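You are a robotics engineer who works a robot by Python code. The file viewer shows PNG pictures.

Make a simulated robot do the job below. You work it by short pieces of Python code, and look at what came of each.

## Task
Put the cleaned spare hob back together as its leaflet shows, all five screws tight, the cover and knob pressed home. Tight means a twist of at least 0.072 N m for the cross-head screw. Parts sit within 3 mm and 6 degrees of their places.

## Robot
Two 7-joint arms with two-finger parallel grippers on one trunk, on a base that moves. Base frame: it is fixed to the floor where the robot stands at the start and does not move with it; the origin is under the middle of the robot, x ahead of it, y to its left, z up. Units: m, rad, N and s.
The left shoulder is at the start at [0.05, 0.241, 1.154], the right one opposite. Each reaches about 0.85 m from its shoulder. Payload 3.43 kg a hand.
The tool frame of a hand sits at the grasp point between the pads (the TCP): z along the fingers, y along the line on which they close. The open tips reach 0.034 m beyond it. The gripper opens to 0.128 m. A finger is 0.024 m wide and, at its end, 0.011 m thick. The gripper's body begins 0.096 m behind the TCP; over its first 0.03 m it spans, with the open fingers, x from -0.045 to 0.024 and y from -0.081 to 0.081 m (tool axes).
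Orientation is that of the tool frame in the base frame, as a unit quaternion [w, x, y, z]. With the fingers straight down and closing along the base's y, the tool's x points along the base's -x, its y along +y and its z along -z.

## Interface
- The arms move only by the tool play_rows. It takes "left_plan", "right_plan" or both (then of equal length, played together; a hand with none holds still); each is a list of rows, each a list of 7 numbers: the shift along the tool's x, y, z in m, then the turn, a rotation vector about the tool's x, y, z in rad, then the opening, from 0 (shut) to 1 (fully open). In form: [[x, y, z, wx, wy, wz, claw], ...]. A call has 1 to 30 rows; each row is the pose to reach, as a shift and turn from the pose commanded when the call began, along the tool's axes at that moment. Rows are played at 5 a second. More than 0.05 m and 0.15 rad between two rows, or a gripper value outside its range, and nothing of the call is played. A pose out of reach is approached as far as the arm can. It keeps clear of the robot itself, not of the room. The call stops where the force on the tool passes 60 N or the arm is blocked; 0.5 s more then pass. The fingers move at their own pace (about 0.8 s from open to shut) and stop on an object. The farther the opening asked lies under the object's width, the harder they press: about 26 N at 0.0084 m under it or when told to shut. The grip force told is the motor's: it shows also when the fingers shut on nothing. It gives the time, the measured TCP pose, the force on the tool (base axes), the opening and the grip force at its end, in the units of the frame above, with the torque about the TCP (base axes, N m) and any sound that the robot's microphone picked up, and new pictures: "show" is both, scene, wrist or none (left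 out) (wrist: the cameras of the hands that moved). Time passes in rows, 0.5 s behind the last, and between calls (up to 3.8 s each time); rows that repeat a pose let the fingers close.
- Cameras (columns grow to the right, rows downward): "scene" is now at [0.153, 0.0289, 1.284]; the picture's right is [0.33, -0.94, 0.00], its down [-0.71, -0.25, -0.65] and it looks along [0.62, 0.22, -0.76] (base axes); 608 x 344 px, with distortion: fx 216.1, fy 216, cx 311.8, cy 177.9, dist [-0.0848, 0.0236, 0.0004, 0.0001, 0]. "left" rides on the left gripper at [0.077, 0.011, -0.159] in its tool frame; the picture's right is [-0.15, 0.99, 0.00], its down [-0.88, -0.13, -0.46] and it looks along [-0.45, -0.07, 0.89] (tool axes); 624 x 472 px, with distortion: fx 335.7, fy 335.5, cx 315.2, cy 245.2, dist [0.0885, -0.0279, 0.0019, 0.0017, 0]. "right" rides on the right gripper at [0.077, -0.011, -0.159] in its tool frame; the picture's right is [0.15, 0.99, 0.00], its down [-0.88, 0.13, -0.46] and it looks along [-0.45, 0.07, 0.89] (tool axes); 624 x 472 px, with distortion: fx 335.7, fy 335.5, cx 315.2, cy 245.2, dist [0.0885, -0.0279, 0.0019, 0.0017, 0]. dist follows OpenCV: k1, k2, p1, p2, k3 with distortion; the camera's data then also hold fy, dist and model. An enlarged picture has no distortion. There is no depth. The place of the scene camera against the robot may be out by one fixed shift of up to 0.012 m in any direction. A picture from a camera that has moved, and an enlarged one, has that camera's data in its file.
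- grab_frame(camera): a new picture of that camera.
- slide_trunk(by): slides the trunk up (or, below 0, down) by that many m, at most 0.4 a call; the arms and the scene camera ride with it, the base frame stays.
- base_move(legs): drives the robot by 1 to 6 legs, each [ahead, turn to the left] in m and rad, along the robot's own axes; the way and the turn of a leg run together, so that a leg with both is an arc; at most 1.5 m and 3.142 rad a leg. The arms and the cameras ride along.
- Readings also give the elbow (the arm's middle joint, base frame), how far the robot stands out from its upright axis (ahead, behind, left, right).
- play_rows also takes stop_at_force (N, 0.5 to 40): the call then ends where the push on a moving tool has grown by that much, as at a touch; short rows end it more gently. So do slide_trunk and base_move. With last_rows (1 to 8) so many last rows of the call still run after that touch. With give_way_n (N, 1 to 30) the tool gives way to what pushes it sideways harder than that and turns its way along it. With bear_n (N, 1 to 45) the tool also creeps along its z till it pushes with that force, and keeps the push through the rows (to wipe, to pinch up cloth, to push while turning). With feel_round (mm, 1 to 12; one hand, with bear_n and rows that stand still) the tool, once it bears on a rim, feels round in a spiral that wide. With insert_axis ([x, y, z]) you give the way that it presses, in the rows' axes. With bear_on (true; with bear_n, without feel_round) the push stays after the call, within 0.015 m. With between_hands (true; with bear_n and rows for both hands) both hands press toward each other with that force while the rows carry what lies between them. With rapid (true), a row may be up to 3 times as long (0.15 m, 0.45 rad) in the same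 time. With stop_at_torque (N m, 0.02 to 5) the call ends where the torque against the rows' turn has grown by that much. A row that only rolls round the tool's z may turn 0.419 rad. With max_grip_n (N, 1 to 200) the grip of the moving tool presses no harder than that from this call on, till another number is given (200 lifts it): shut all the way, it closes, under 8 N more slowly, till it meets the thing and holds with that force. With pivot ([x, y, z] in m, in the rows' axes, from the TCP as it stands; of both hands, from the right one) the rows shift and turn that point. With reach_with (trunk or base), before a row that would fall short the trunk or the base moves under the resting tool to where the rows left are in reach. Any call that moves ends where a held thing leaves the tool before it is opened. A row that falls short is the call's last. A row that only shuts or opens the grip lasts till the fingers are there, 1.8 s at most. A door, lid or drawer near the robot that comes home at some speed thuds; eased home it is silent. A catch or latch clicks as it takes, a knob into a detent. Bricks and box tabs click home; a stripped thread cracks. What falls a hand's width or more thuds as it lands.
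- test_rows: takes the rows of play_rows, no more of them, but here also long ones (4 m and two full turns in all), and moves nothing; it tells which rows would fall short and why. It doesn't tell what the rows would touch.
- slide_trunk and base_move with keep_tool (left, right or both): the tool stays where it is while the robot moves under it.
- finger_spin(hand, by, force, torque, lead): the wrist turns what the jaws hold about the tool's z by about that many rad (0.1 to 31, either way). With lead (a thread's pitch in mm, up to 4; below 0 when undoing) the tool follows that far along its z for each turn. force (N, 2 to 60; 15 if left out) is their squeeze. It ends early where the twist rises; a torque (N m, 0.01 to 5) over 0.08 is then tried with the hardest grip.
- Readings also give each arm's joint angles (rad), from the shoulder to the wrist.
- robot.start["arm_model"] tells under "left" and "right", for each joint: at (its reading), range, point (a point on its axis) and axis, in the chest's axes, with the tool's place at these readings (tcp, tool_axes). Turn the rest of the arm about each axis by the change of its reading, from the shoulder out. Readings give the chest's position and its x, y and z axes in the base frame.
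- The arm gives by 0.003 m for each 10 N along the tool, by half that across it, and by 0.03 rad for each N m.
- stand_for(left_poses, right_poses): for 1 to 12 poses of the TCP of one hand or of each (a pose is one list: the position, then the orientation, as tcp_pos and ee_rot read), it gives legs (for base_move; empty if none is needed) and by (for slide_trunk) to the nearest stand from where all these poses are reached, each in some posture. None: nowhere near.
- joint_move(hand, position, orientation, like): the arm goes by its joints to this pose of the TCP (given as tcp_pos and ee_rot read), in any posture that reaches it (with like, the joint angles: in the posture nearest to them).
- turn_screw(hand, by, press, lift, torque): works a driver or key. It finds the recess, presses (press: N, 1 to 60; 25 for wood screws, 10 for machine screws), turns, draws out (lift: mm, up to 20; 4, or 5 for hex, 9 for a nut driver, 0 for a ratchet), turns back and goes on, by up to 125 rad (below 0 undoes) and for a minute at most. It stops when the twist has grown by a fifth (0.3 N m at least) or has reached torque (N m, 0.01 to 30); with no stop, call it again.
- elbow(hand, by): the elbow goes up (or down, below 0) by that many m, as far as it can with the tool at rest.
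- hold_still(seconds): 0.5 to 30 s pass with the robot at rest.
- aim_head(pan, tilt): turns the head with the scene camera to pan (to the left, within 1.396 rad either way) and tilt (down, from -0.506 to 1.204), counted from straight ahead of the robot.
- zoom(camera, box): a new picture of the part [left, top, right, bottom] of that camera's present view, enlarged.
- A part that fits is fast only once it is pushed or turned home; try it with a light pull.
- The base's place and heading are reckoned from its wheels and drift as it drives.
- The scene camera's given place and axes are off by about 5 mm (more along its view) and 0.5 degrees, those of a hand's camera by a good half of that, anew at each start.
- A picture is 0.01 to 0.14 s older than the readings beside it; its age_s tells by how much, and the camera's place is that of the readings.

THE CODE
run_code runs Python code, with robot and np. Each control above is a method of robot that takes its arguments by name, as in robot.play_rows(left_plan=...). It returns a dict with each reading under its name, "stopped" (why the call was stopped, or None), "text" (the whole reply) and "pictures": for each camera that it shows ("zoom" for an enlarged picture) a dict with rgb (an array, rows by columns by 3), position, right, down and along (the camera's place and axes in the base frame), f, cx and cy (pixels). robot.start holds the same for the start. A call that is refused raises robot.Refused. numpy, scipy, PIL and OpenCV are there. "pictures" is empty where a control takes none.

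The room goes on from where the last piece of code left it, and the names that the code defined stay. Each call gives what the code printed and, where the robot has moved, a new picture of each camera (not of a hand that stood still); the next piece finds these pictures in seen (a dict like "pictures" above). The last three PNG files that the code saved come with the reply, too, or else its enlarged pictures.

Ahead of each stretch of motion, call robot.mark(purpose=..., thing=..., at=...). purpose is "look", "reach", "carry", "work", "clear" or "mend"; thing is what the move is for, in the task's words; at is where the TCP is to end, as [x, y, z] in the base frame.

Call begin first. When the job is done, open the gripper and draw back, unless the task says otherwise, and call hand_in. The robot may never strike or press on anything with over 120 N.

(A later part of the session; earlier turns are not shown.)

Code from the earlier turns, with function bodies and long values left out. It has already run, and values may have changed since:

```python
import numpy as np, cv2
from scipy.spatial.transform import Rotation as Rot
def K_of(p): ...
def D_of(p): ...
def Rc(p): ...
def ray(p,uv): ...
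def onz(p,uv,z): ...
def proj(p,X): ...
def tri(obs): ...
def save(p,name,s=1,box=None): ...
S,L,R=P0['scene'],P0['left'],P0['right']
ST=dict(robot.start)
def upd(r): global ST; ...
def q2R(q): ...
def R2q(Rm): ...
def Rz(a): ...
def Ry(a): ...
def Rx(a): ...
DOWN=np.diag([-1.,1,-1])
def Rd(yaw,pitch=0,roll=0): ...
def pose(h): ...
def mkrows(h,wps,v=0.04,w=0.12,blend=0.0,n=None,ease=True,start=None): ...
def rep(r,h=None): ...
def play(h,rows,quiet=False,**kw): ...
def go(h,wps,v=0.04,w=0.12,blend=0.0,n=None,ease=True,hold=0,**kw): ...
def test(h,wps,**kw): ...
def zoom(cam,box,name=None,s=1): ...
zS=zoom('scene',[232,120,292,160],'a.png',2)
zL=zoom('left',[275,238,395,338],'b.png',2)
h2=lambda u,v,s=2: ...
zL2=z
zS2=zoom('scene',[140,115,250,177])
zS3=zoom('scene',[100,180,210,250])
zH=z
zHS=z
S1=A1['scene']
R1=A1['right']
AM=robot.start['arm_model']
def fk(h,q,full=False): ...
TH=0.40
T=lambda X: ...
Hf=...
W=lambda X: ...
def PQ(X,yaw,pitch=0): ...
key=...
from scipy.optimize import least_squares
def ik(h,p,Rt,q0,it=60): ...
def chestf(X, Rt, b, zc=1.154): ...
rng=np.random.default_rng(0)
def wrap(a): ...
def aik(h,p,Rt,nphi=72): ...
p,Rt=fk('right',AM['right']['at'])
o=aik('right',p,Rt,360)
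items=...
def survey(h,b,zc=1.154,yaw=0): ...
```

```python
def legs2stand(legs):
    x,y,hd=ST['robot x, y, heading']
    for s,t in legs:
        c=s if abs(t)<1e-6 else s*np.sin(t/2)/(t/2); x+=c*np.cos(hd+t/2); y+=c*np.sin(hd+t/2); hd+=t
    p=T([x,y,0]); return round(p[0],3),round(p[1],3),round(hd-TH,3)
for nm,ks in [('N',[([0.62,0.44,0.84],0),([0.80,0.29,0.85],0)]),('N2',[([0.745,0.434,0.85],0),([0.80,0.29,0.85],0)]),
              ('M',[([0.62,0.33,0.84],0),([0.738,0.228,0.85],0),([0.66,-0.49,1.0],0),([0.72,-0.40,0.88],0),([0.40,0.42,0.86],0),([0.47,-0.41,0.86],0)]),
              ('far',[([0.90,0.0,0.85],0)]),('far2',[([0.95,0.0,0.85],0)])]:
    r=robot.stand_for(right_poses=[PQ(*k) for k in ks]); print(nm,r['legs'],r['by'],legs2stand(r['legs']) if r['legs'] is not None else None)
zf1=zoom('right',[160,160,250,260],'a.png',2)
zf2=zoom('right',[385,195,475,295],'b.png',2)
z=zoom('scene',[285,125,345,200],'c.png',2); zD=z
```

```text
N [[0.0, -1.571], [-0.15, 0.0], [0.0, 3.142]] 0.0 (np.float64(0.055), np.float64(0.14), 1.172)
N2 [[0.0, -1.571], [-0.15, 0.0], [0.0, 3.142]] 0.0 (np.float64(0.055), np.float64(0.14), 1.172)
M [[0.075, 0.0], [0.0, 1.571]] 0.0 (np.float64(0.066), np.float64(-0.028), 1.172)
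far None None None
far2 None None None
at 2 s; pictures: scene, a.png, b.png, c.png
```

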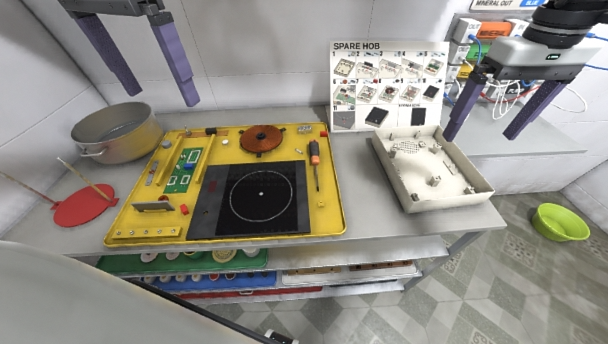

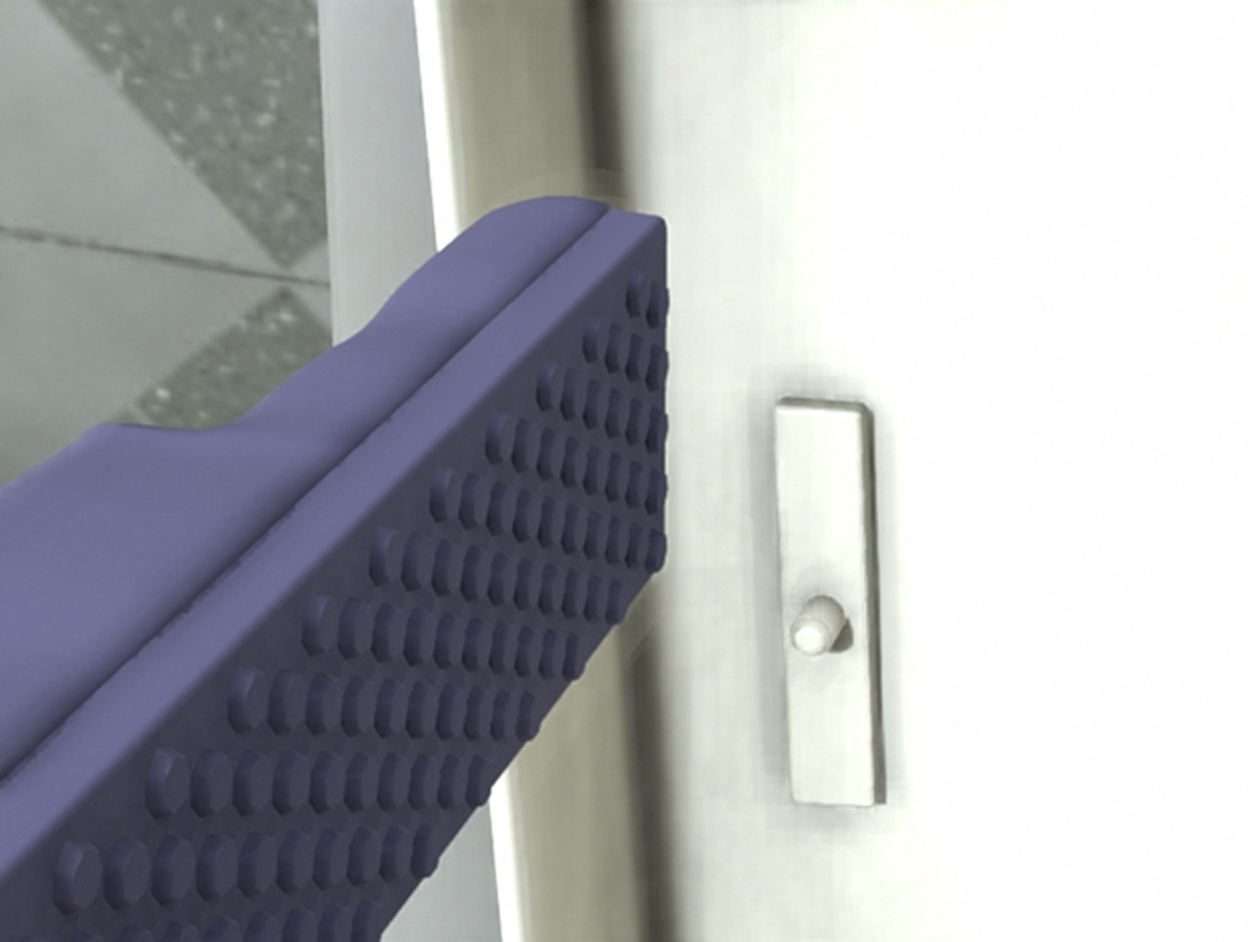

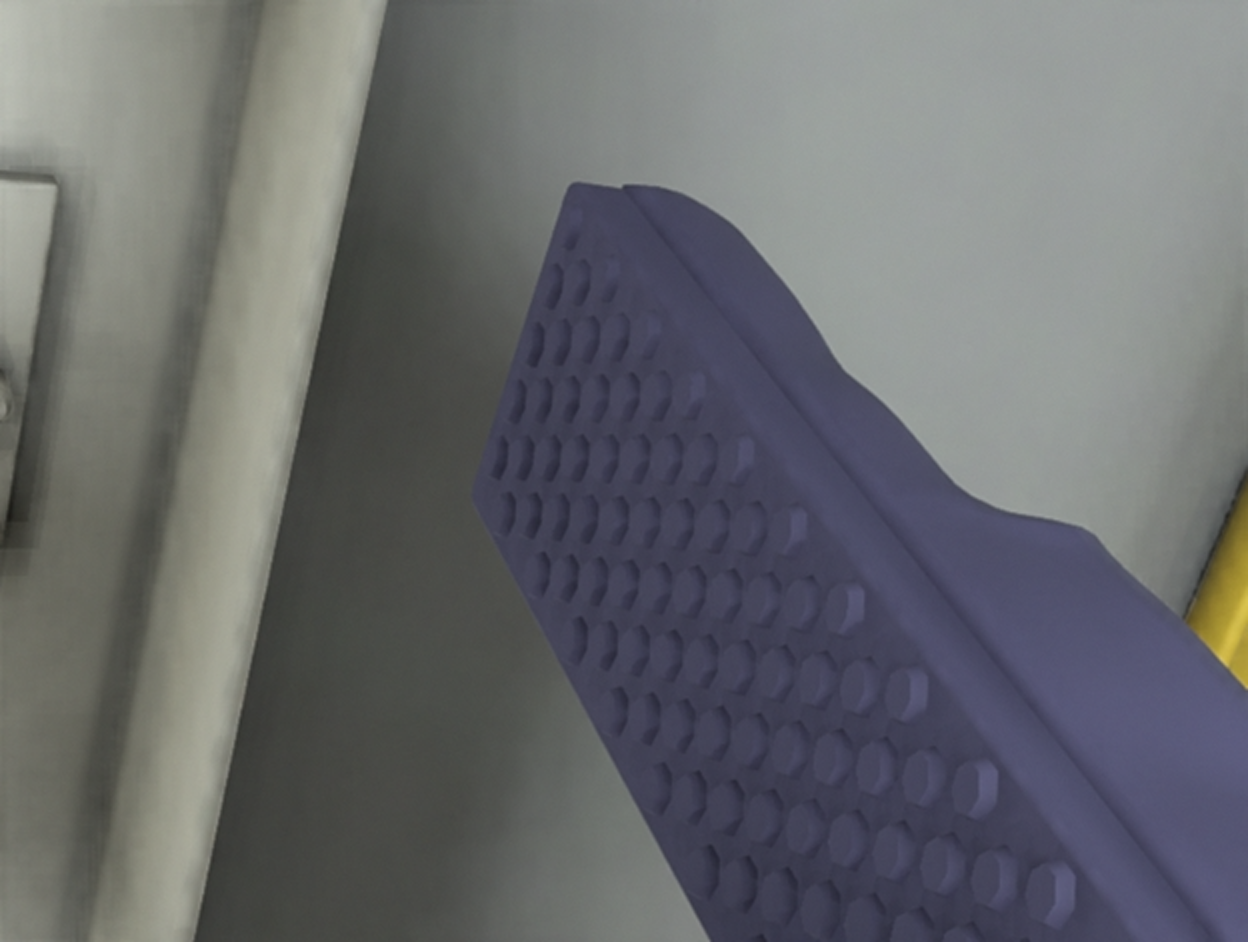

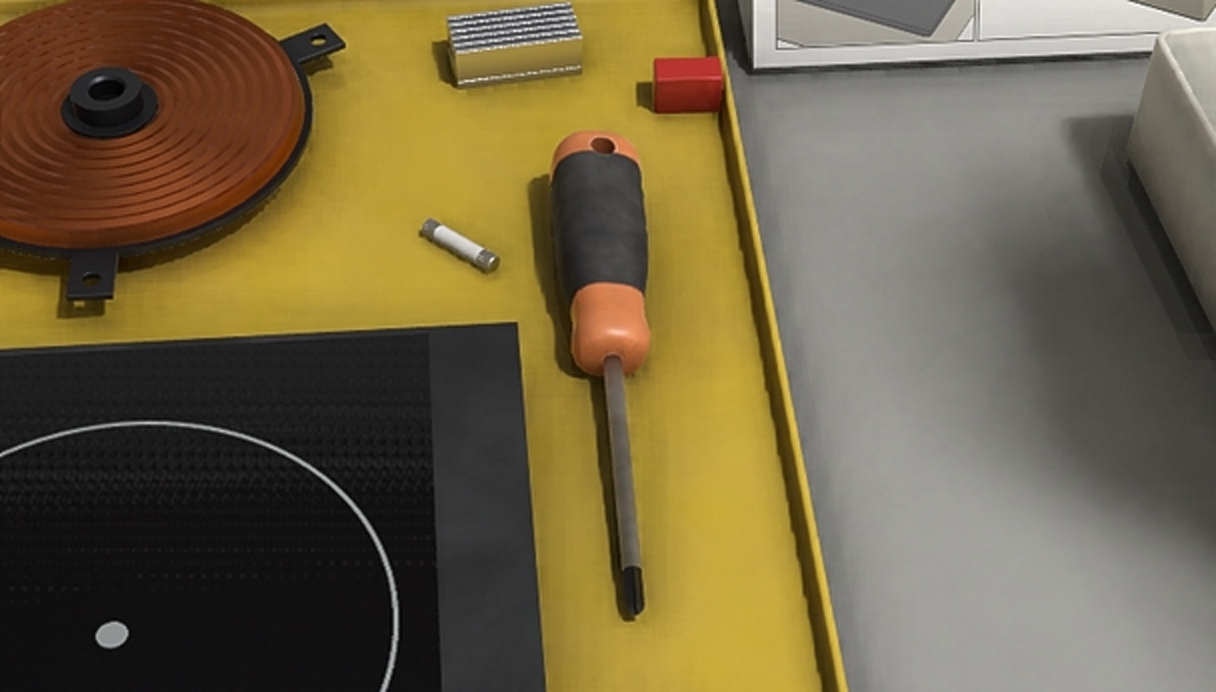

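```python
for u in (0.84,0.86,0.88):
  for v in (0.0,0.3):
    r=robot.stand_for(right_poses=[PQ([u,v,0.85],0)]); print(u,v,r['legs'],r['by'],legs2stand(r['legs']) if r['legs'] is not None else None)
p,Rm=pose('right')
for z,sy,pts in [(zf1,-1,[(665,217),(665,568)]),(zf2,1,[(571,183),(472,492)])]:
    for sx,uv in zip((1,-1),pts):
        X=p+Rm@[0.012*sx,0.064*sy,0.034]; o,d=ray(z,h2(*uv)); ot=Rm.T@(o-p); dt=Rm.T@d
        print(proj(z,X)*2,uv,'on z=.034:',ot+dt*(0.034-ot[2])/dt[2])
print('cam in tool',Rm.T@(zf1['position']-p),'\n',Rm.T@Rc(zf1))
p_,R_=pose('left'); print('L cam in tool',R_.T@(zL['position']-p_),'\n',R_.T@Rc(zL))
zl1=zoom('left',[155,195,245,295],'a.png',2)
zl2=zoom('left',[380,160,470,260],'b.png',2)
```

```text
0.84 0.0 [[0.075, 0.0], [0.0, 1.571]] 0.0 (np.float64(0.066), np.float64(-0.028), 1.172)
0.84 0.3 [[0.0, -1.571], [-0.15, 0.0], [0.0, 3.142]] -0.1 (np.float64(0.055), np.float64(0.14), 1.172)
0.86 0.0 [[0.075, 0.0], [0.0, 1.571]] 0.0 (np.float64(0.066), np.float64(-0.028), 1.172)
0.86 0.3 None None None
0.88 0.0 [[0.075, 0.0], [0.0, 1.571]] 0.0 (np.float64(0.066), np.float64(-0.028), 1.172)
0.88 0.3 None None None
[691.029  211.8132] (665, 217) on z=.034: [ 0.0115 -0.0656  0.034 ]
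[688.3732 565.3933] (665, 568) on z=.034: [-0.0124 -0.0655  0.034 ]
[583.9874 159.3461] (571, 183) on z=.034: [0.0103 0.0636 0.034 ]
[482.1919 485.5345] (472, 492) on z=.034: [-0.0126  0.0634  0.034 ]
cam in tool [ 0.0771 -0.0129 -0.1588] 
 [[ 0.1435 -0.8818 -0.4494]
 [ 0.9896  0.1278  0.0653]
 [-0.0002 -0.4541  0.891 ]]
L cam in tool [ 0.0774  0.0114 -0.1604] 
 [[-0.1449 -0.8803 -0.4517]
 [ 0.9894 -0.1299 -0.0643]
 [-0.0021 -0.4562  0.8898]]
at 2 s; pictures: scene, a.png, b.png
```

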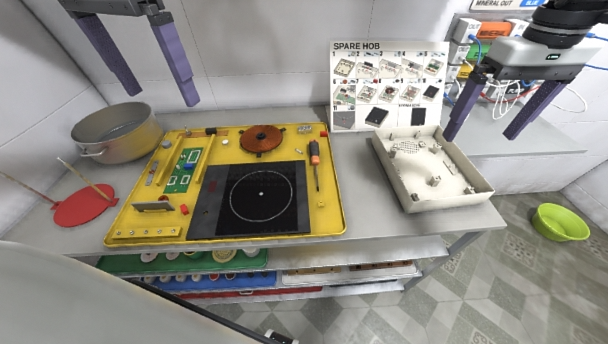

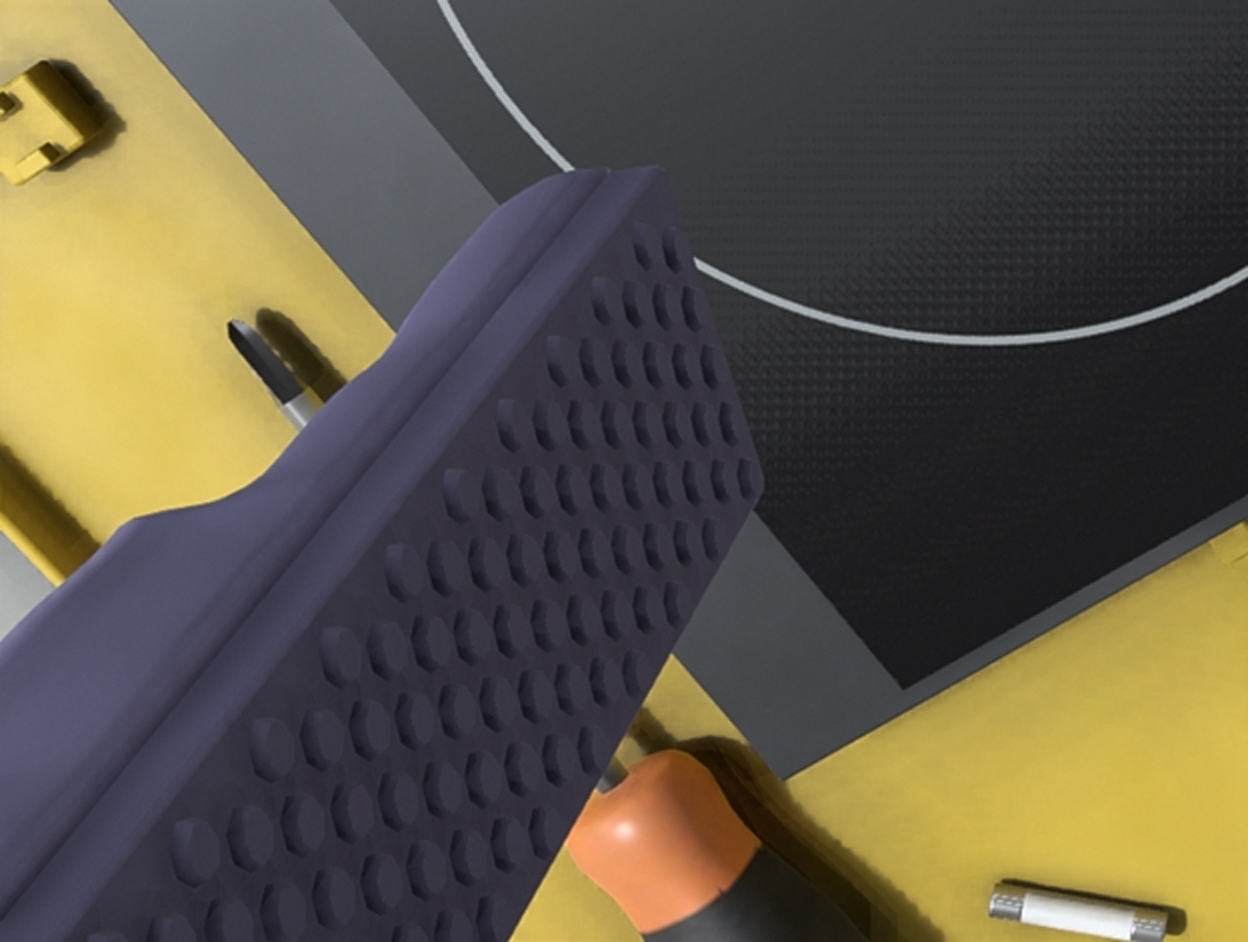

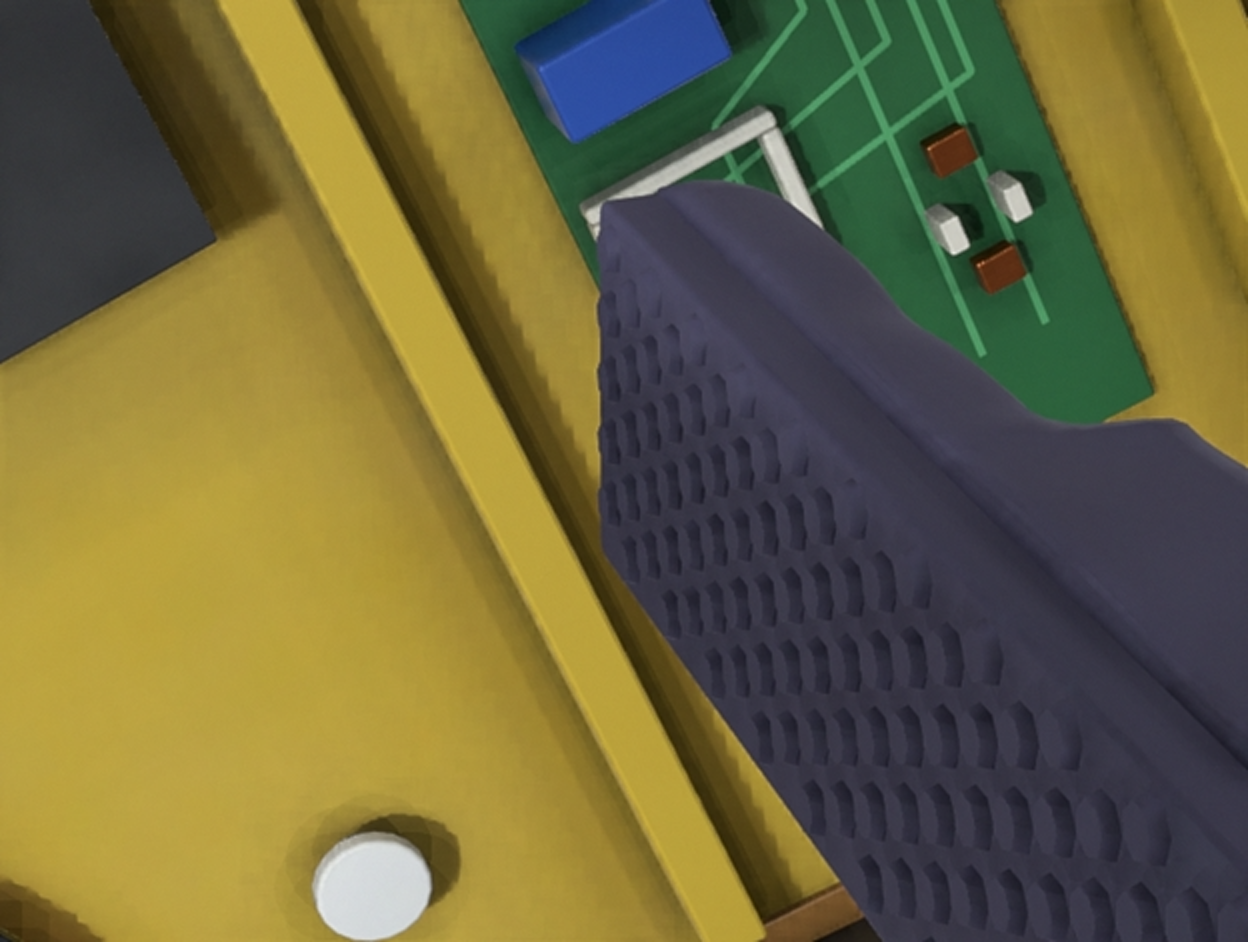

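```python
zRd=zoom('right',[480,170,624,330],'a.png',2)
print('tip',T(tri([(zD,h2(633,615)),(zl1,h2(234,321))])[0]))
print('collar front',T(tri([(zD,h2(613,359)),(zl1,h2(617,776))])[0]))
print('cover corner',T(tri([(zD,h2(517,323)),(zl1,h2(787,779))])[0]))
print('fuse end',T(tri([(zD,h2(487,262)),(zl1,h2(1006,905))])[0]))
for z_ in (0.98,0.85):
    X=W([0.625,-0.073,z_]); test('left',[(X,Rd(TH),0.4)])
    o=aik('left',X-np.array(ST['chest position']),Rd(TH))
    for fam in (0,1):
        oo=[x for x in o if (x[1][1]>np.pi/2)==fam]
        if oo: x=max(oo,key=lambda x:x[0]); print(fam,x)
```

```text
tip [ 0.5062 -0.0732  0.8189]
collar front [ 0.6065 -0.0744  0.8239]
cover corner [ 0.6194 -0.0442  0.8307]
fuse end [ 0.6667 -0.0359  0.8156]
left hand would fall short: row 8, 9, 10 (row 8: joint 1, 2 at its end (1 is at the shoulder); short by 0.03 m and 0.035 rad; another posture of the arm reaches the last pose; with reach_with the robot looks for a place from which the rows are in reach)
0 (np.float64(0.5325099549278973), array([ 1.8862,  0.304 , -2.0331,  0.9467,  2.0284, -1.4669,  0.9479]), array([0.3391, 0.3168, 0.0849]))
left hand would fall short: row 9, 10, 11, 12 (row 9: joint 1, 2 at its end (1 is at the shoulder); short by 0.028 m and 0.035 rad; another posture of the arm reaches the last pose; with reach_with the robot looks for a place from which the rows are in reach)
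0 (np.float64(0.6681744807652241), array([ 1.5836,  0.3281, -1.8722,  0.9421,  1.7589, -1.339 ,  0.9903]), array([ 0.3497,  0.3229, -0.0021]))
at 2 s; pictures: scene, a.png
```

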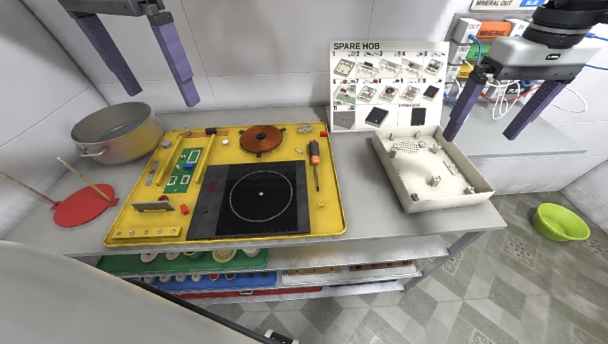

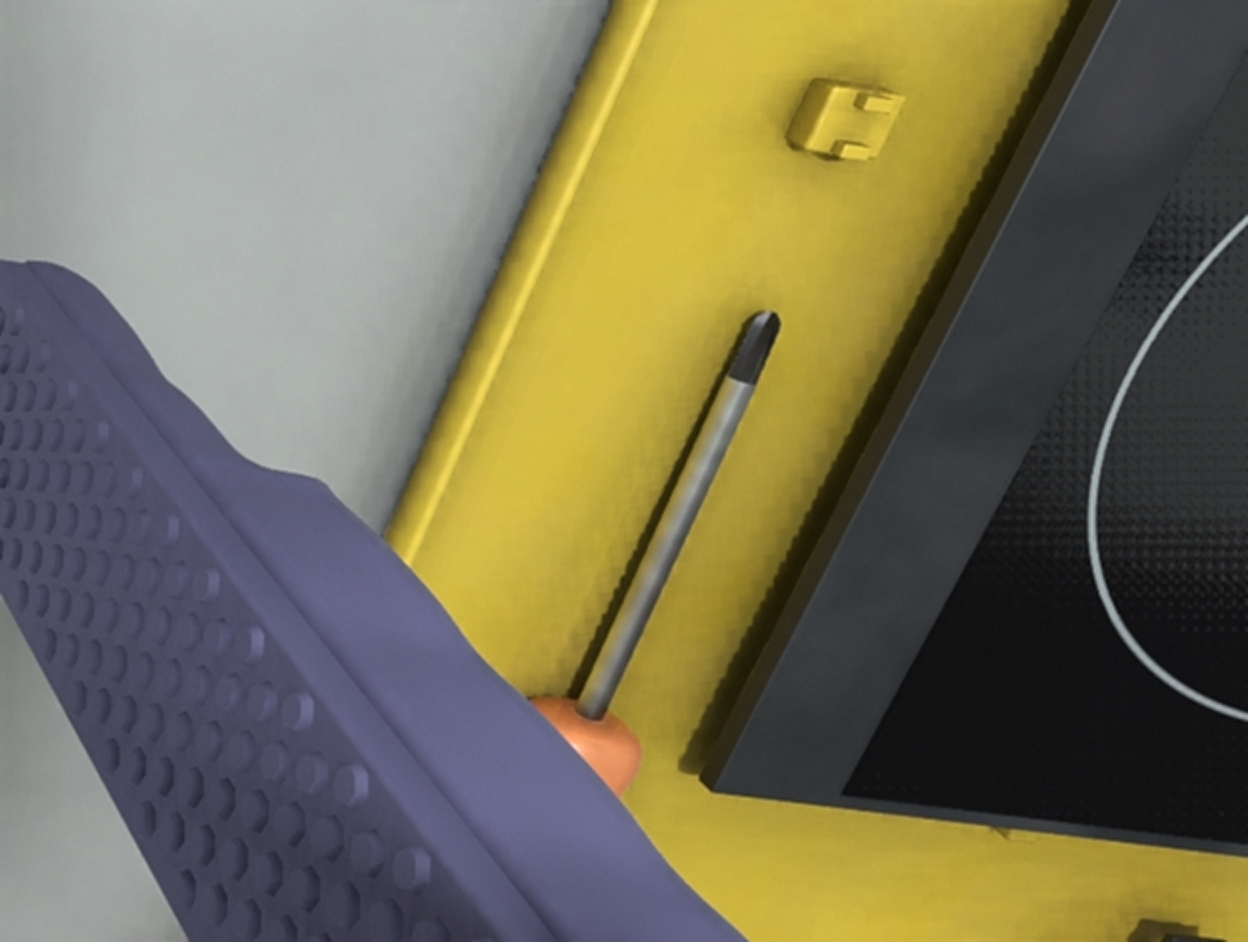

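```python
Xpre=W([0.622,-0.074,1.00]); ch=np.array(ST['chest position'])
o=aik('left',Xpre-ch,Rd(TH),144); q0=np.array(ST['left_joint angles'])
cands=sorted([x for x in o if x[1][1]<np.pi/2 and x[0]>0.35],key=lambda x:np.abs(x[1]-q0).sum())
for x in cands[:2]+[max(o,key=lambda x:x[0])]:
    print(x)
    for t in np.linspace(0,1,9):
        p,Rt,pts,_=fk('left',q0+(x[1]-q0)*t,True); print('   ',T(p+ch),Rt[:,2].round(2),T(pts[3]+ch))
qL_drv=cands[0][1]
```

```text
(np.float64(0.35383506468692727), array([ 1.761 ,  0.342 , -1.6633,  0.9426,  1.7324, -1.6533,  0.9991]), array([0.3437, 0.3263, 0.0547]))
    [0.5139 0.203  1.1364] [ 0.  0. -1.] [0.2924 0.4033 1.3349]
    [0.5351 0.2823 1.1149] [ 0.1  -0.17 -0.98] [0.2671 0.4568 1.2785]
    [0.5481 0.3172 1.0584] [ 0.15 -0.34 -0.93] [0.2649 0.4817 1.2076]
    [0.5629 0.2959 0.9913] [ 0.14 -0.5  -0.85] [0.2876 0.4754 1.1397]
    [0.5788 0.2271 0.939 ] [ 0.07 -0.6  -0.79] [0.33   0.4403 1.0914]
    [0.5898 0.1342 0.9147] [-0.04 -0.62 -0.79] [0.3804 0.3828 1.0744]
    [0.5953 0.0433 0.9181] [-0.13 -0.52 -0.85] [0.4244 0.3118 1.0924]
    [ 0.6031 -0.0279  0.9452] [-0.14 -0.3  -0.94] [0.4485 0.2369 1.1408]
    [ 0.622  -0.074   1.0001] [ 0.  0. -1.] [0.4437 0.1664 1.2081]
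(np.float64(0.3736318685255411), array([ 1.7816,  0.3397, -1.7092,  0.9426,  1.7708, -1.6335,  0.9954]), array([0.3428, 0.3257, 0.0598]))
    [0.5139 0.203  1.1364] [ 0.  0. -1.] [0.2924 0.4033 1.3349]
    [0.5348 0.2819 1.1141] [ 0.09 -0.17 -0.98] [0.2669 0.457  1.2783]
    [0.5475 0.3156 1.057 ] [ 0.15 -0.35 -0.92] [0.2647 0.4818 1.2072]
    [0.5622 0.2926 0.9898] [ 0.14 -0.51 -0.85] [0.2879 0.4753 1.1394]
    [0.5776 0.2223 0.938 ] [ 0.07 -0.62 -0.78] [0.3307 0.4398 1.0916]
    [0.5878 0.1287 0.9144] [-0.05 -0.63 -0.78] [0.3814 0.3819 1.0756]
    [0.5927 0.0385 0.9179] [-0.14 -0.52 -0.84] [0.4253 0.3108 1.0951]
    [ 0.6011 -0.0307  0.9448] [-0.14 -0.3  -0.94] [0.4488 0.2362 1.1449]
    [ 0.622  -0.074   1.0001] [ 0.  0. -1.] [0.4427 0.1662 1.2133]
(np.float64(0.5062605018024424), array([ 1.9186,  0.2999, -2.026 ,  0.9426, -1.0992,  1.5009, -2.1924]), array([0.3364, 0.3155, 0.0945]))
    [0.5139 0.203  1.1364] [ 0.  0. -1.] [0.2924 0.4033 1.3349]
    [0.649  0.3178 1.1337] [ 0.48  0.13 -0.87] [0.2655 0.4586 1.2765]
    [0.7401 0.4094 1.1163] [ 0.74  0.31 -0.6 ] [0.2644 0.4827 1.203 ]
    [0.8084 0.4005 1.0946] [ 0.89  0.33 -0.3 ] [0.2909 0.4733 1.1347]
    [0.8476 0.2669 1.0951] [ 1.    0.08 -0.01] [0.3377 0.4337 1.0905]
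    [0.8106 0.0552 1.1066] [ 0.89 -0.43  0.12] [0.3904 0.3721 1.0823]
    [ 0.6933 -0.1228  1.0778] [ 0.49 -0.86 -0.1 ] [0.4324 0.2992 1.1122]
    [ 0.5995 -0.1639  1.0027] [ 0.07 -0.75 -0.66] [0.4493 0.2256 1.1723]
    [ 0.6221 -0.074   1.    ] [ 0.  0. -1.] [0.4328 0.1593 1.2479]
at 2 s; pictures: none, as the robot has not moved
```

```python
robot.mark(purpose='reach',thing='screwdriver',at=[float(a) for a in W([0.622,-0.074,0.845])])
r=upd(robot.joint_move(hand='left',position=[float(a) for a in Xpre],orientation=R2q(Rd(TH)),like=[float(a) for a in qL_drv])); rep(r,'left'); print(ST['left_joint angles'],ST['chest position'])
```

```text
left p [0.6011 0.1724 0.9999] yaw/pitch/roll 0.401 -0.001 0.006 F [0.3, -1.0, -0.3] M [0.01, 0.01, 0.03] w 0.128 g 0.0
  t 6.8 stopped: None | 
[1.747, 0.335, -1.625, 0.935, 1.698, -1.676, 1.0] [-0.0009, -0.0005, 1.1515]
at 7 s; pictures: scene, left
```

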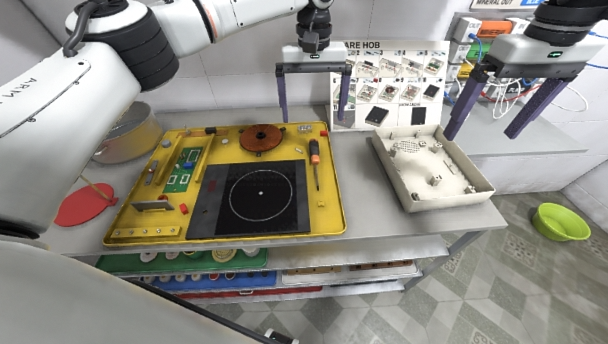

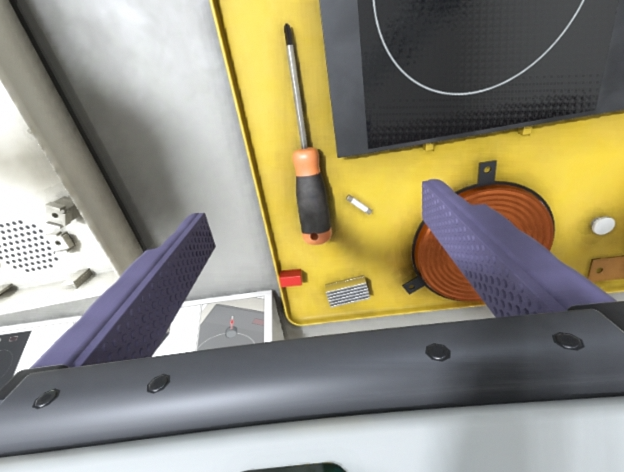

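```python
L2=seen['left']; L2pose=pose('left')
zA=zoom('left',[230,130,420,320],'a.png',2)
zB=zoom('left',[440,100,624,300],'b.png',2)
zC=zoom('left',[0,170,200,340],'c.png',2)
p_,R_=L2pose; print('L cam in tool',R_.T@(zA['position']-p_),'\n',R_.T@Rc(zA), zA['position'],L2['position'])
```

```text
L cam in tool [ 0.0756  0.0122 -0.1605] 
 [[-0.1474 -0.8795 -0.4526]
 [ 0.989  -0.1313 -0.0671]
 [-0.0004 -0.4574  0.8892]] [0.5272 0.1533 1.1605] [0.5272 0.1533 1.1605]
at 7 s; pictures: a.png, b.png, c.png
```

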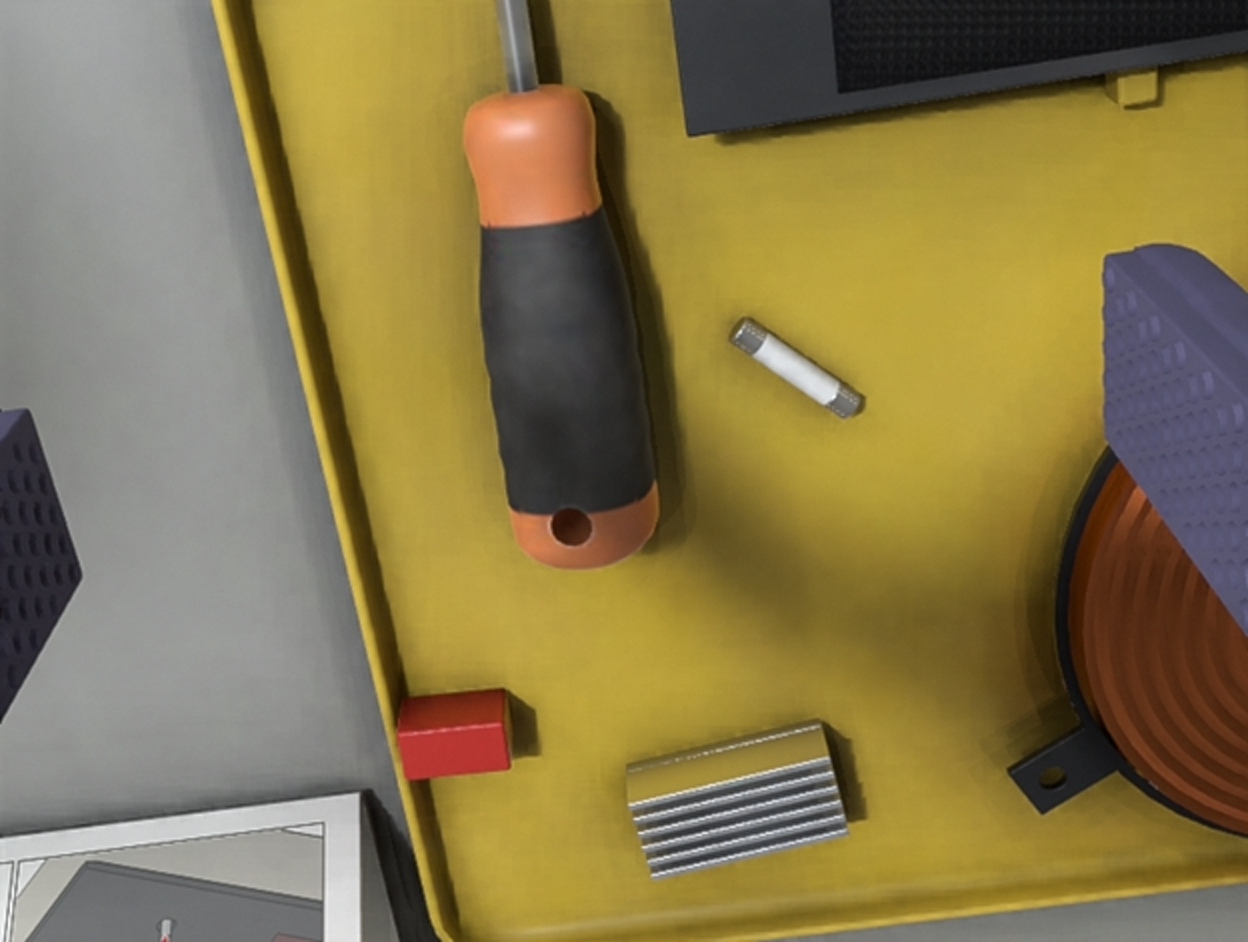

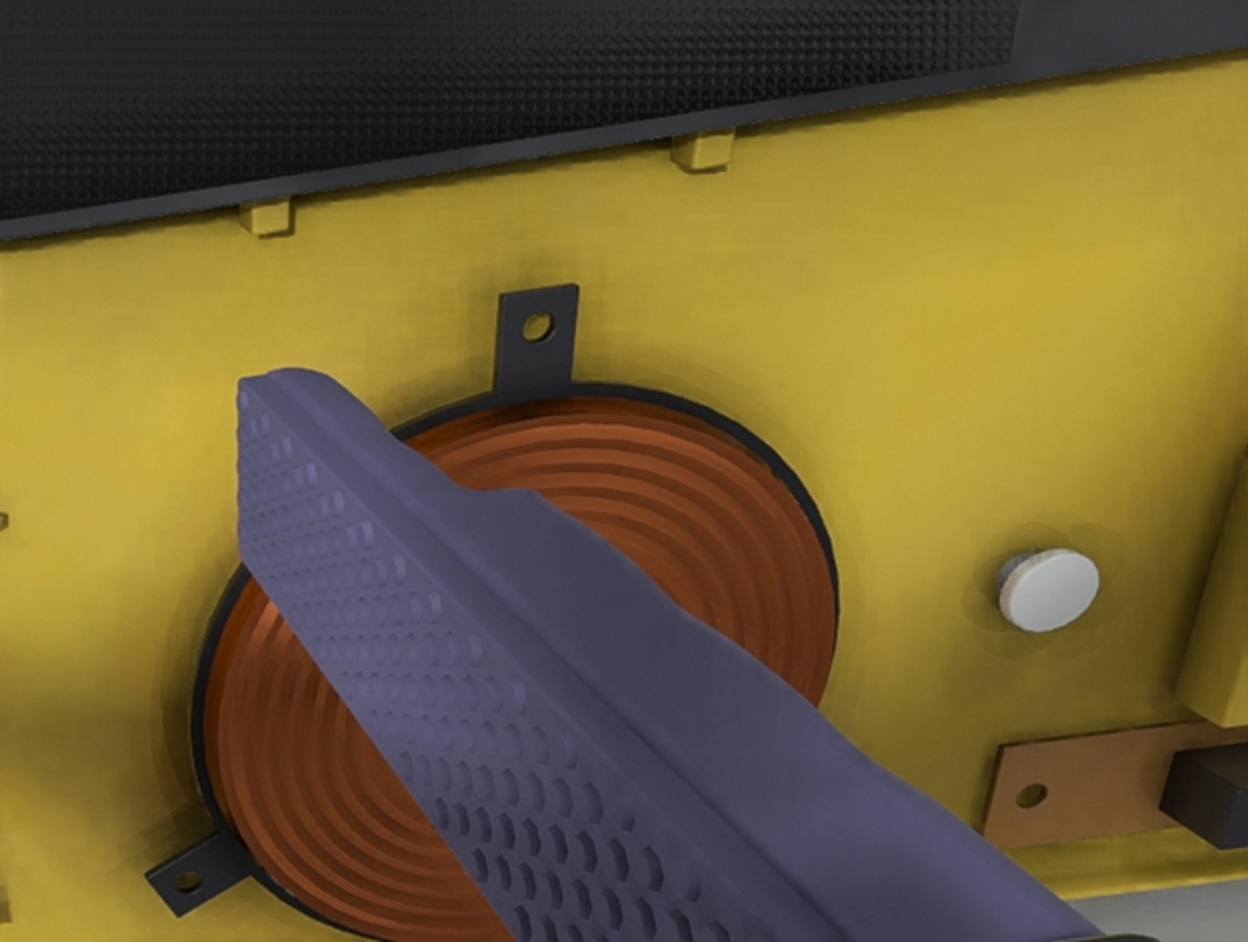

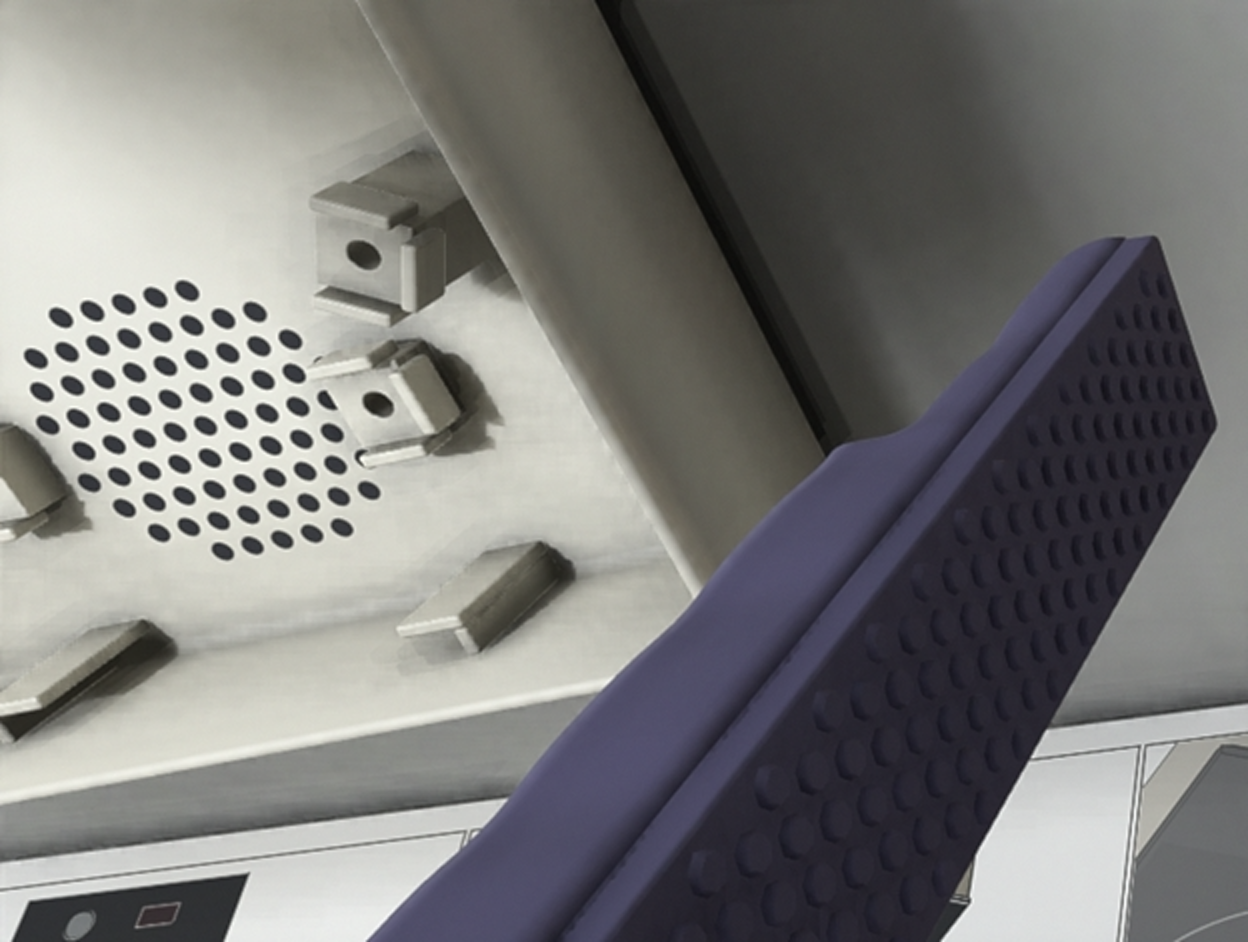

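```python
M0={'left':(np.array([0.0768,0.0113,-0.1593]),None),'right':(np.array([0.0768,-0.0113,-0.1593]),None)}
def orth(M):
    U,_,V=np.linalg.svd(M); return U@V
RR0=orth(np.array([[0.1455,-0.8805,-0.4511],[0.9894,0.1295,0.0660],[0.0,-0.4559,0.8900]]))
RL0=orth(np.array([[-0.1455,-0.8805,-0.4511],[0.9894,-0.1295,-0.0660],[0.0,-0.4559,0.8900]]))
M0={'left':(M0['left'][0],RL0),'right':(M0['right'][0],RR0)}
def nrm(p,uv):
    return cv2.undistortPointsIter(np.array([[uv]],float),K_of(p),D_of(p),None,None,(3,50,1e-9))[0,0]
STA={}   # station -> (cam, pos, R)
OBS=[]   # (station, name, xn, sigma)
PADS=[]  # (cam, sx, sy, half opening, xn)
def add(sta,cam,pic,d,s=2,sig=None):
    if sta not in STA: STA[sta]=(cam,np.array(pic['position']),orth(Rc(pic)))
    for n,uv in d.items(): OBS.append((sta,n,nrm(pic,h2(*uv,s)),(sig or 2.0)/s/pic['f']))
def addpad(cam,pic,sy,pts,w=0.128,s=2):
    for sx,uv in zip((1,-1),pts):
        if uv is not None: PADS.append((cam,sx,sy,w/2,nrm(pic,h2(*uv,s))))
addpad('right',zf1,-1,[(665,217),(665,568)]);addpad('right',zf2,1,[(571,183),(472,492)])
addpad('left',zl1,-1,[(661,166),(765,487)]);addpad('left',zl2,1,[(603,203),(603,550)])
add('S1','scene',zS,{'tabL':(256,201),'tabR':(982,169),'tabF':(563,611),'hub':(591,256)})
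add('L0','left',zL,{'tabL':(1081,493),'tabR':(366,832),'tabF':(336,136),'hub':(599,547)})
add('S1','scene',zS2,{'dispHR':(954,219),'dispHL':(463,241),'brkHfar':(190,520),'capTop':(954,313),'covFL':(766,559)})
add('L0','left',zL2,{'dispHR':(483,755),'dispHL':(839,583),'brkHfar':(833,265),'capTop':(401,677),'covFL':(341,430),'mbHnear':(443,130),'brkHnear':(726,62),'covHole':(39,80)})
add('S1','scene',zS3,{'mbHnear':(832,96),'brkHnear':(552,30),'covHole':(1131,308)})
for k,(a,b) in Hf.items():
    sg=2 if k[:3] in('pos','brk') else 4
    add('R1','right',zH,{k:a},sig=sg); add('S1','scene',zHS,{k:b},sig=sg)
add('S1','scene',zD,{'covFR':(517,323),'covFRi':(428,334),'hang':(603,146),'capB_tfl':(655,79),'capB_tbl':(654,58),'fuseC':(459,246)})
add('L0','left',zl1,{'covFR':(787,779),'covFRi':(904,689),'fuseC':(1078,915)})
add('L0','left',zl2,{'covFL':(216,240),'capTop':(372,887)})
add('R1','right',zRd,{'covFR':(714,791),'covFRi':(843,794)})
add('L2','left',zA,{'covFR':(689,136),'covFRi':(838,93),'hang':(571,526),'tabR':(1051,778),'capB_tfl':(504,723),'capB_tbl':(510,770),'fuseC':(796,368)})
add('L2','left',zB,{'tabF':(538,326),'tabR':(188,882),'capTop':(1049,591),'dispHR':(1031,795)})
add('L2','left',zC,{'post_L':(363,255),'brk_L':(378,404),'v_fl':(187,290),'v_fr':(60,317),'v_bl':(341,527),'v_br':(222,551)})
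add('R1','right',zH,{'v_fl':(647,699),'v_fr':(571,694),'v_bl':(638,820),'v_br':(566,815)})
add('R0','right',R,{'covHole':(562.3,194.7),'covFR':(391,321)},s=1,sig=1)
CORR={c:np.zeros(6) for c in ('left','right','scene')}
def bundle(verbose=True,stsig=(0.0006,0.0015),prior=None):
    global CORR,PTS,STC,PADP
    cams=['left','right','scene']; stas=list(STA); names=sorted({o[1] for o in OBS if len({q[0] for q in OBS if q[1]==o[1]})>1})
    ob=[o for o in OBS if o[1] in names]; X0=[]
    for n in names:
        A=np.zeros((3,3));b=np.zeros(3)
        for o in ob:
            if o[1]==n:
                _,p,Q=STA[o[0]]; d=Q@np.r_[o[2],1];d/=np.linalg.norm(d);M=np.eye(3)-np.outer(d,d);A+=M;b+=M@p
        X0.append(np.linalg.solve(A,b))
    si=np.array([stas.index(o[0]) for o in ob]);pi=np.array([names.index(o[1]) for o in ob]);xn=np.array([o[2] for o in ob]);sg=np.array([o[3] for o in ob])
    ci=np.array([cams.index(STA[s][0]) for s in stas]);SP=np.array([STA[s][1] for s in stas]);SR=np.array([STA[s][2] for s in stas])
    ns=len(stas)
    def un(x): return x[:18].reshape(3,6),x[18:18+6*ns].reshape(ns,6),x[18+6*ns:-3].reshape(-1,3),x[-3:]
    def f(x,only=False):
        C,Sx,X,pp=un(x); D=C[ci]+Sx
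        P=SP+np.einsum('nij,nj->ni',SR,D[:,:3]); Q=SR@Rot.from_rotvec(D[:,3:]).as_matrix()
        Y=np.einsum('nji,nj->ni',Q[si],X[pi]-P[si]); r=(Y[:,:2]/Y[:,2:]-xn)/sg[:,None]
        rp=[]
        for cam,sx,sy,hw,u in PADS:
            c=C[cams.index(cam)];t,Q0=M0[cam]; Yp=(Q0@Rot.from_rotvec(c[3:]).as_matrix()).T@(np.array([sx*(0.012+pp[0]),sy*(hw+pp[1]),0.034+pp[2]])-t-Q0@c[:3])
            rp+=list((Yp[:2]/Yp[2]-u)/0.0012)
        if only: return r,np.array(rp)
        pr=np.r_[(C[:2]/([0.002]*3+[0.005]*3)).ravel(),C[2]/([0.006]*3+[0.009]*3),(Sx/([stsig[0]]*3+[stsig[1]]*3)).ravel(),(pp-[0,0.0005,0])/[0.0007,0.0007,0.0005]]
        return np.r_[r.ravel(),rp,pr]
    x0=np.r_[np.zeros(18+6*ns),np.ravel(X0),np.zeros(3)]
    s=least_squares(f,x0,loss='soft_l1',f_scale=2,x_scale=0.001); C,Sx,X,PADP=un(s.x)
    CORR={c:C[i] for i,c in enumerate(cams)}; PTS=dict(zip(names,X)); STC=dict(zip(stas,Sx))
    r,rp=f(s.x,True); cov=np.linalg.inv(s.jac.T@s.jac); sd=np.sqrt(np.diag(cov))
    if verbose:
        for i,c in enumerate(cams): print(c,'corr',C[i]*1000,'sd',(sd[6*i:6*i+6]*1000).round(1))
        print('pad',PADP*1000,'pad res',rp.round(1)); print('rms',np.sqrt((r**2).mean()))
        for o,e in zip(ob,r):
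            if np.abs(e).max()>2.5: print('  out',o[0],o[1],e.round(1))
        for k in stas: print(k,(STC[k]*1000).round(2))
bundle()
for n,X in PTS.items(): print(n,T(X))
```

```text
left corr [ 0.8792 -1.3641  2.4064 -1.8845 -0.4308  2.9629] sd [0.6 0.7 1.3 3.2 2.7 1.6]
right corr [-0.0058 -0.7455 -0.793   3.8243 -1.7091 -3.8452] sd [0.6 0.7 1.3 3.2 2.7 1.7]
scene corr [ 4.7994 -0.4764 -9.0192 -2.8596  3.2502  7.0561] sd [2.  2.9 1.7 4.4 3.1 2.6]
pad [-0.2892  0.7782 -0.09  ] pad res [ 0.2  0.8 -0.6 -1.3  0.2 -0.7 -0.   1.1  0.4  0.1  0.  -0.1 -0.4 -0.4  0.1  0.2]
rms 0.2787915712042708
S1 [ 0.04 -0.   -0.07 -0.08  0.09  0.18]
L0 [-0.11  0.11 -0.11 -0.47 -0.54  0.51]
R1 [-0.05  0.08  0.17 -0.05 -0.69 -0.3 ]
L2 [-0.   -0.05  0.03  0.14  0.14 -0.05]
R0 [ 0.17 -0.12 -0.01  0.35  0.66 -0.38]
brkHfar [0.6683 0.4425 0.8087]
brkHnear [0.5768 0.4297 0.8093]
brk_L [ 0.6722 -0.3625  0.8182]
brk_R [ 0.6771 -0.4544  0.8184]
capB_tbl [ 0.7687 -0.1108  0.8194]
capB_tfl [ 0.7549 -0.1098  0.8201]
capTop [0.7436 0.2214 0.8145]
covFL [0.6221 0.2497 0.8246]
covFR [ 0.6234 -0.05    0.8232]
covFRi [ 0.6192 -0.0203  0.8244]
covHole [0.4519 0.2154 0.8223]
dispHL [0.8064 0.4061 0.807 ]
dispHR [0.8072 0.2361 0.8064]
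fuseC [ 0.6809 -0.0322  0.8079]
hang [ 0.699  -0.0853  0.8348]
hub [0.7484 0.0954 0.8328]
mbHnear [0.5443 0.3332 0.8085]
pinD_L [ 0.4567 -0.3368  0.837 ]
pinD_R [ 0.4657 -0.5053  0.8393]
pinM_L [ 0.5591 -0.3276  0.8203]
pinM_R [ 0.5695 -0.5023  0.821 ]
post_L [ 0.6366 -0.3348  0.836 ]
post_R [ 0.646  -0.4869  0.8354]
post_front [ 0.5089 -0.4185  0.8367]
rim_FL [ 0.4227 -0.3061  0.8582]
rim_FR [ 0.4369 -0.5406  0.8593]
tabF [0.66   0.0958 0.8187]
tabL [0.7929 0.1716 0.8181]
tabR [0.7923 0.019  0.8179]
v_bl [ 0.7022 -0.393   0.8086]
v_br [ 0.7039 -0.421   0.8085]
v_fl [ 0.6462 -0.3963  0.8085]
v_fr [ 0.6478 -0.4244  0.8086]
at 7 s; pictures: none, as the robot has not moved
```

```python
def campose(p):
    P=np.array(p['position'],float);Q=orth(Rc(p)); c=CORR.get(p.get('cam'),np.zeros(6))
    if 'extra' in p: c=c+p['extra']
    return P+Q@c[:3],Q@Rot.from_rotvec(c[3:]).as_matrix()
def ray(p,uv):
    P,Q=campose(p); d=Q@np.r_[nrm(p,uv),1.]; return P,d/np.linalg.norm(d)
def proj(p,X):
    P,Q=campose(p); Xc=(np.atleast_2d(np.array(X,float))-P)@Q
    u,_=cv2.projectPoints(Xc,np.zeros(3),np.zeros(3),K_of(p),D_of(p)); return u[:,0,:].squeeze()
def zoom(cam,box,name=None,s=2):
    z=robot.zoom(camera=cam,box=[float(b) for b in box])['pictures']['zoom']; z['cam']=cam
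    if name: save(z,name,s)
    return z
def grab(cam):
    z=robot.grab_frame(camera=cam)['pictures'][cam]; z['cam']=cam; return z
def toolpose(p):
    "tool pose from a hand camera's picture data"
    t,Q0=M0[p['cam']]; Rt=orth(Rc(p))@Q0.T; return np.array(p['position'])-Rt@t,Rt
for z in (S,S1,zS,zS2,zS3,zD,zHS): z['cam']='scene'
for z in (L,zL,zL2,zl1,zl2,L2,zA,zB,zC): z['cam']='left'
for z in (R,R1,zH,zRd,zf1,zf2): z['cam']='right'
O=lambda z,u,v,h,s=2: T(onz(z,h2(u,v,s),h))
for n,a,b in [('bulb',(464,135),(595,118)),('waist',(481,228),(601,208)),('mid',(482,330),(637,310)),('rear',(510,512),(657,487))]:
    A,B=O(zA,*a,0.8195),O(zA,*b,0.8195); print(n,(A+B)/2,np.linalg.norm(A-B))
print('butt',O(zA,588,568,0.825),'shaft root',O(zA,523,90,0.8195))
print('tip',T(tri([(zD,h2(633,615)),(zl1,h2(234,321)),(zRd,h2(769,311)),(L2,(287,24))])[0]))
print('rim',O(zA,247,130,0.815),O(zA,330,480,0.815))
print('leaflet corner',O(zA,361,793,0.803), O(zC,0,864,0.803))
print(toolpose(zA),pose('left'))
print(toolpose(L),toolpose(R),toolpose(R1))
```

```text
bulb [ 0.6176 -0.0812  0.8195] 0.026399685137051182
waist [ 0.6363 -0.0819  0.8195] 0.02494169434583753
mid [ 0.6584 -0.0815  0.8195] 0.03295716952995469
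rear [ 0.7003 -0.0827  0.8195] 0.03317992396495624
butt [ 0.7146 -0.0838  0.825 ] shaft root [ 0.6104 -0.0813  0.8195]
tip [ 0.5091 -0.0797  0.8081]
rim [ 0.6107 -0.138   0.815 ] [ 0.689  -0.1382  0.815 ]
leaflet corner [ 0.7807 -0.1519  0.803 ] [ 0.7794 -0.524   0.803 ]
(array([0.6021, 0.1737, 1.0012]), array([[-0.9216, -0.3881, -0.0015],
       [-0.3881,  0.9216,  0.0062],
       [-0.001 ,  0.0063, -1.    ]])) (array([0.6011, 0.1724, 0.9999]), array([[-0.9208, -0.39  , -0.0032],
       [-0.39  ,  0.9208,  0.0055],
       [ 0.0008,  0.0063, -1.    ]]))
(array([0.3939, 0.3878, 1.1391]), array([[-1.    , -0.0006,  0.0003],
       [-0.0006,  1.    ,  0.0018],
       [-0.0003,  0.0018, -1.    ]])) (array([0.3045, 0.0159, 1.1408]), array([[-1.    , -0.0006, -0.0006],
       [-0.0006,  1.    , -0.0007],
       [ 0.0006, -0.0007, -1.    ]])) (array([ 0.5791, -0.1915,  1.0576]), array([[-0.924 , -0.3824, -0.0043],
       [-0.3824,  0.924 ,  0.0008],
       [ 0.0037,  0.0024, -1.    ]]))
at 7 s; pictures: none, as the robot has not moved
```

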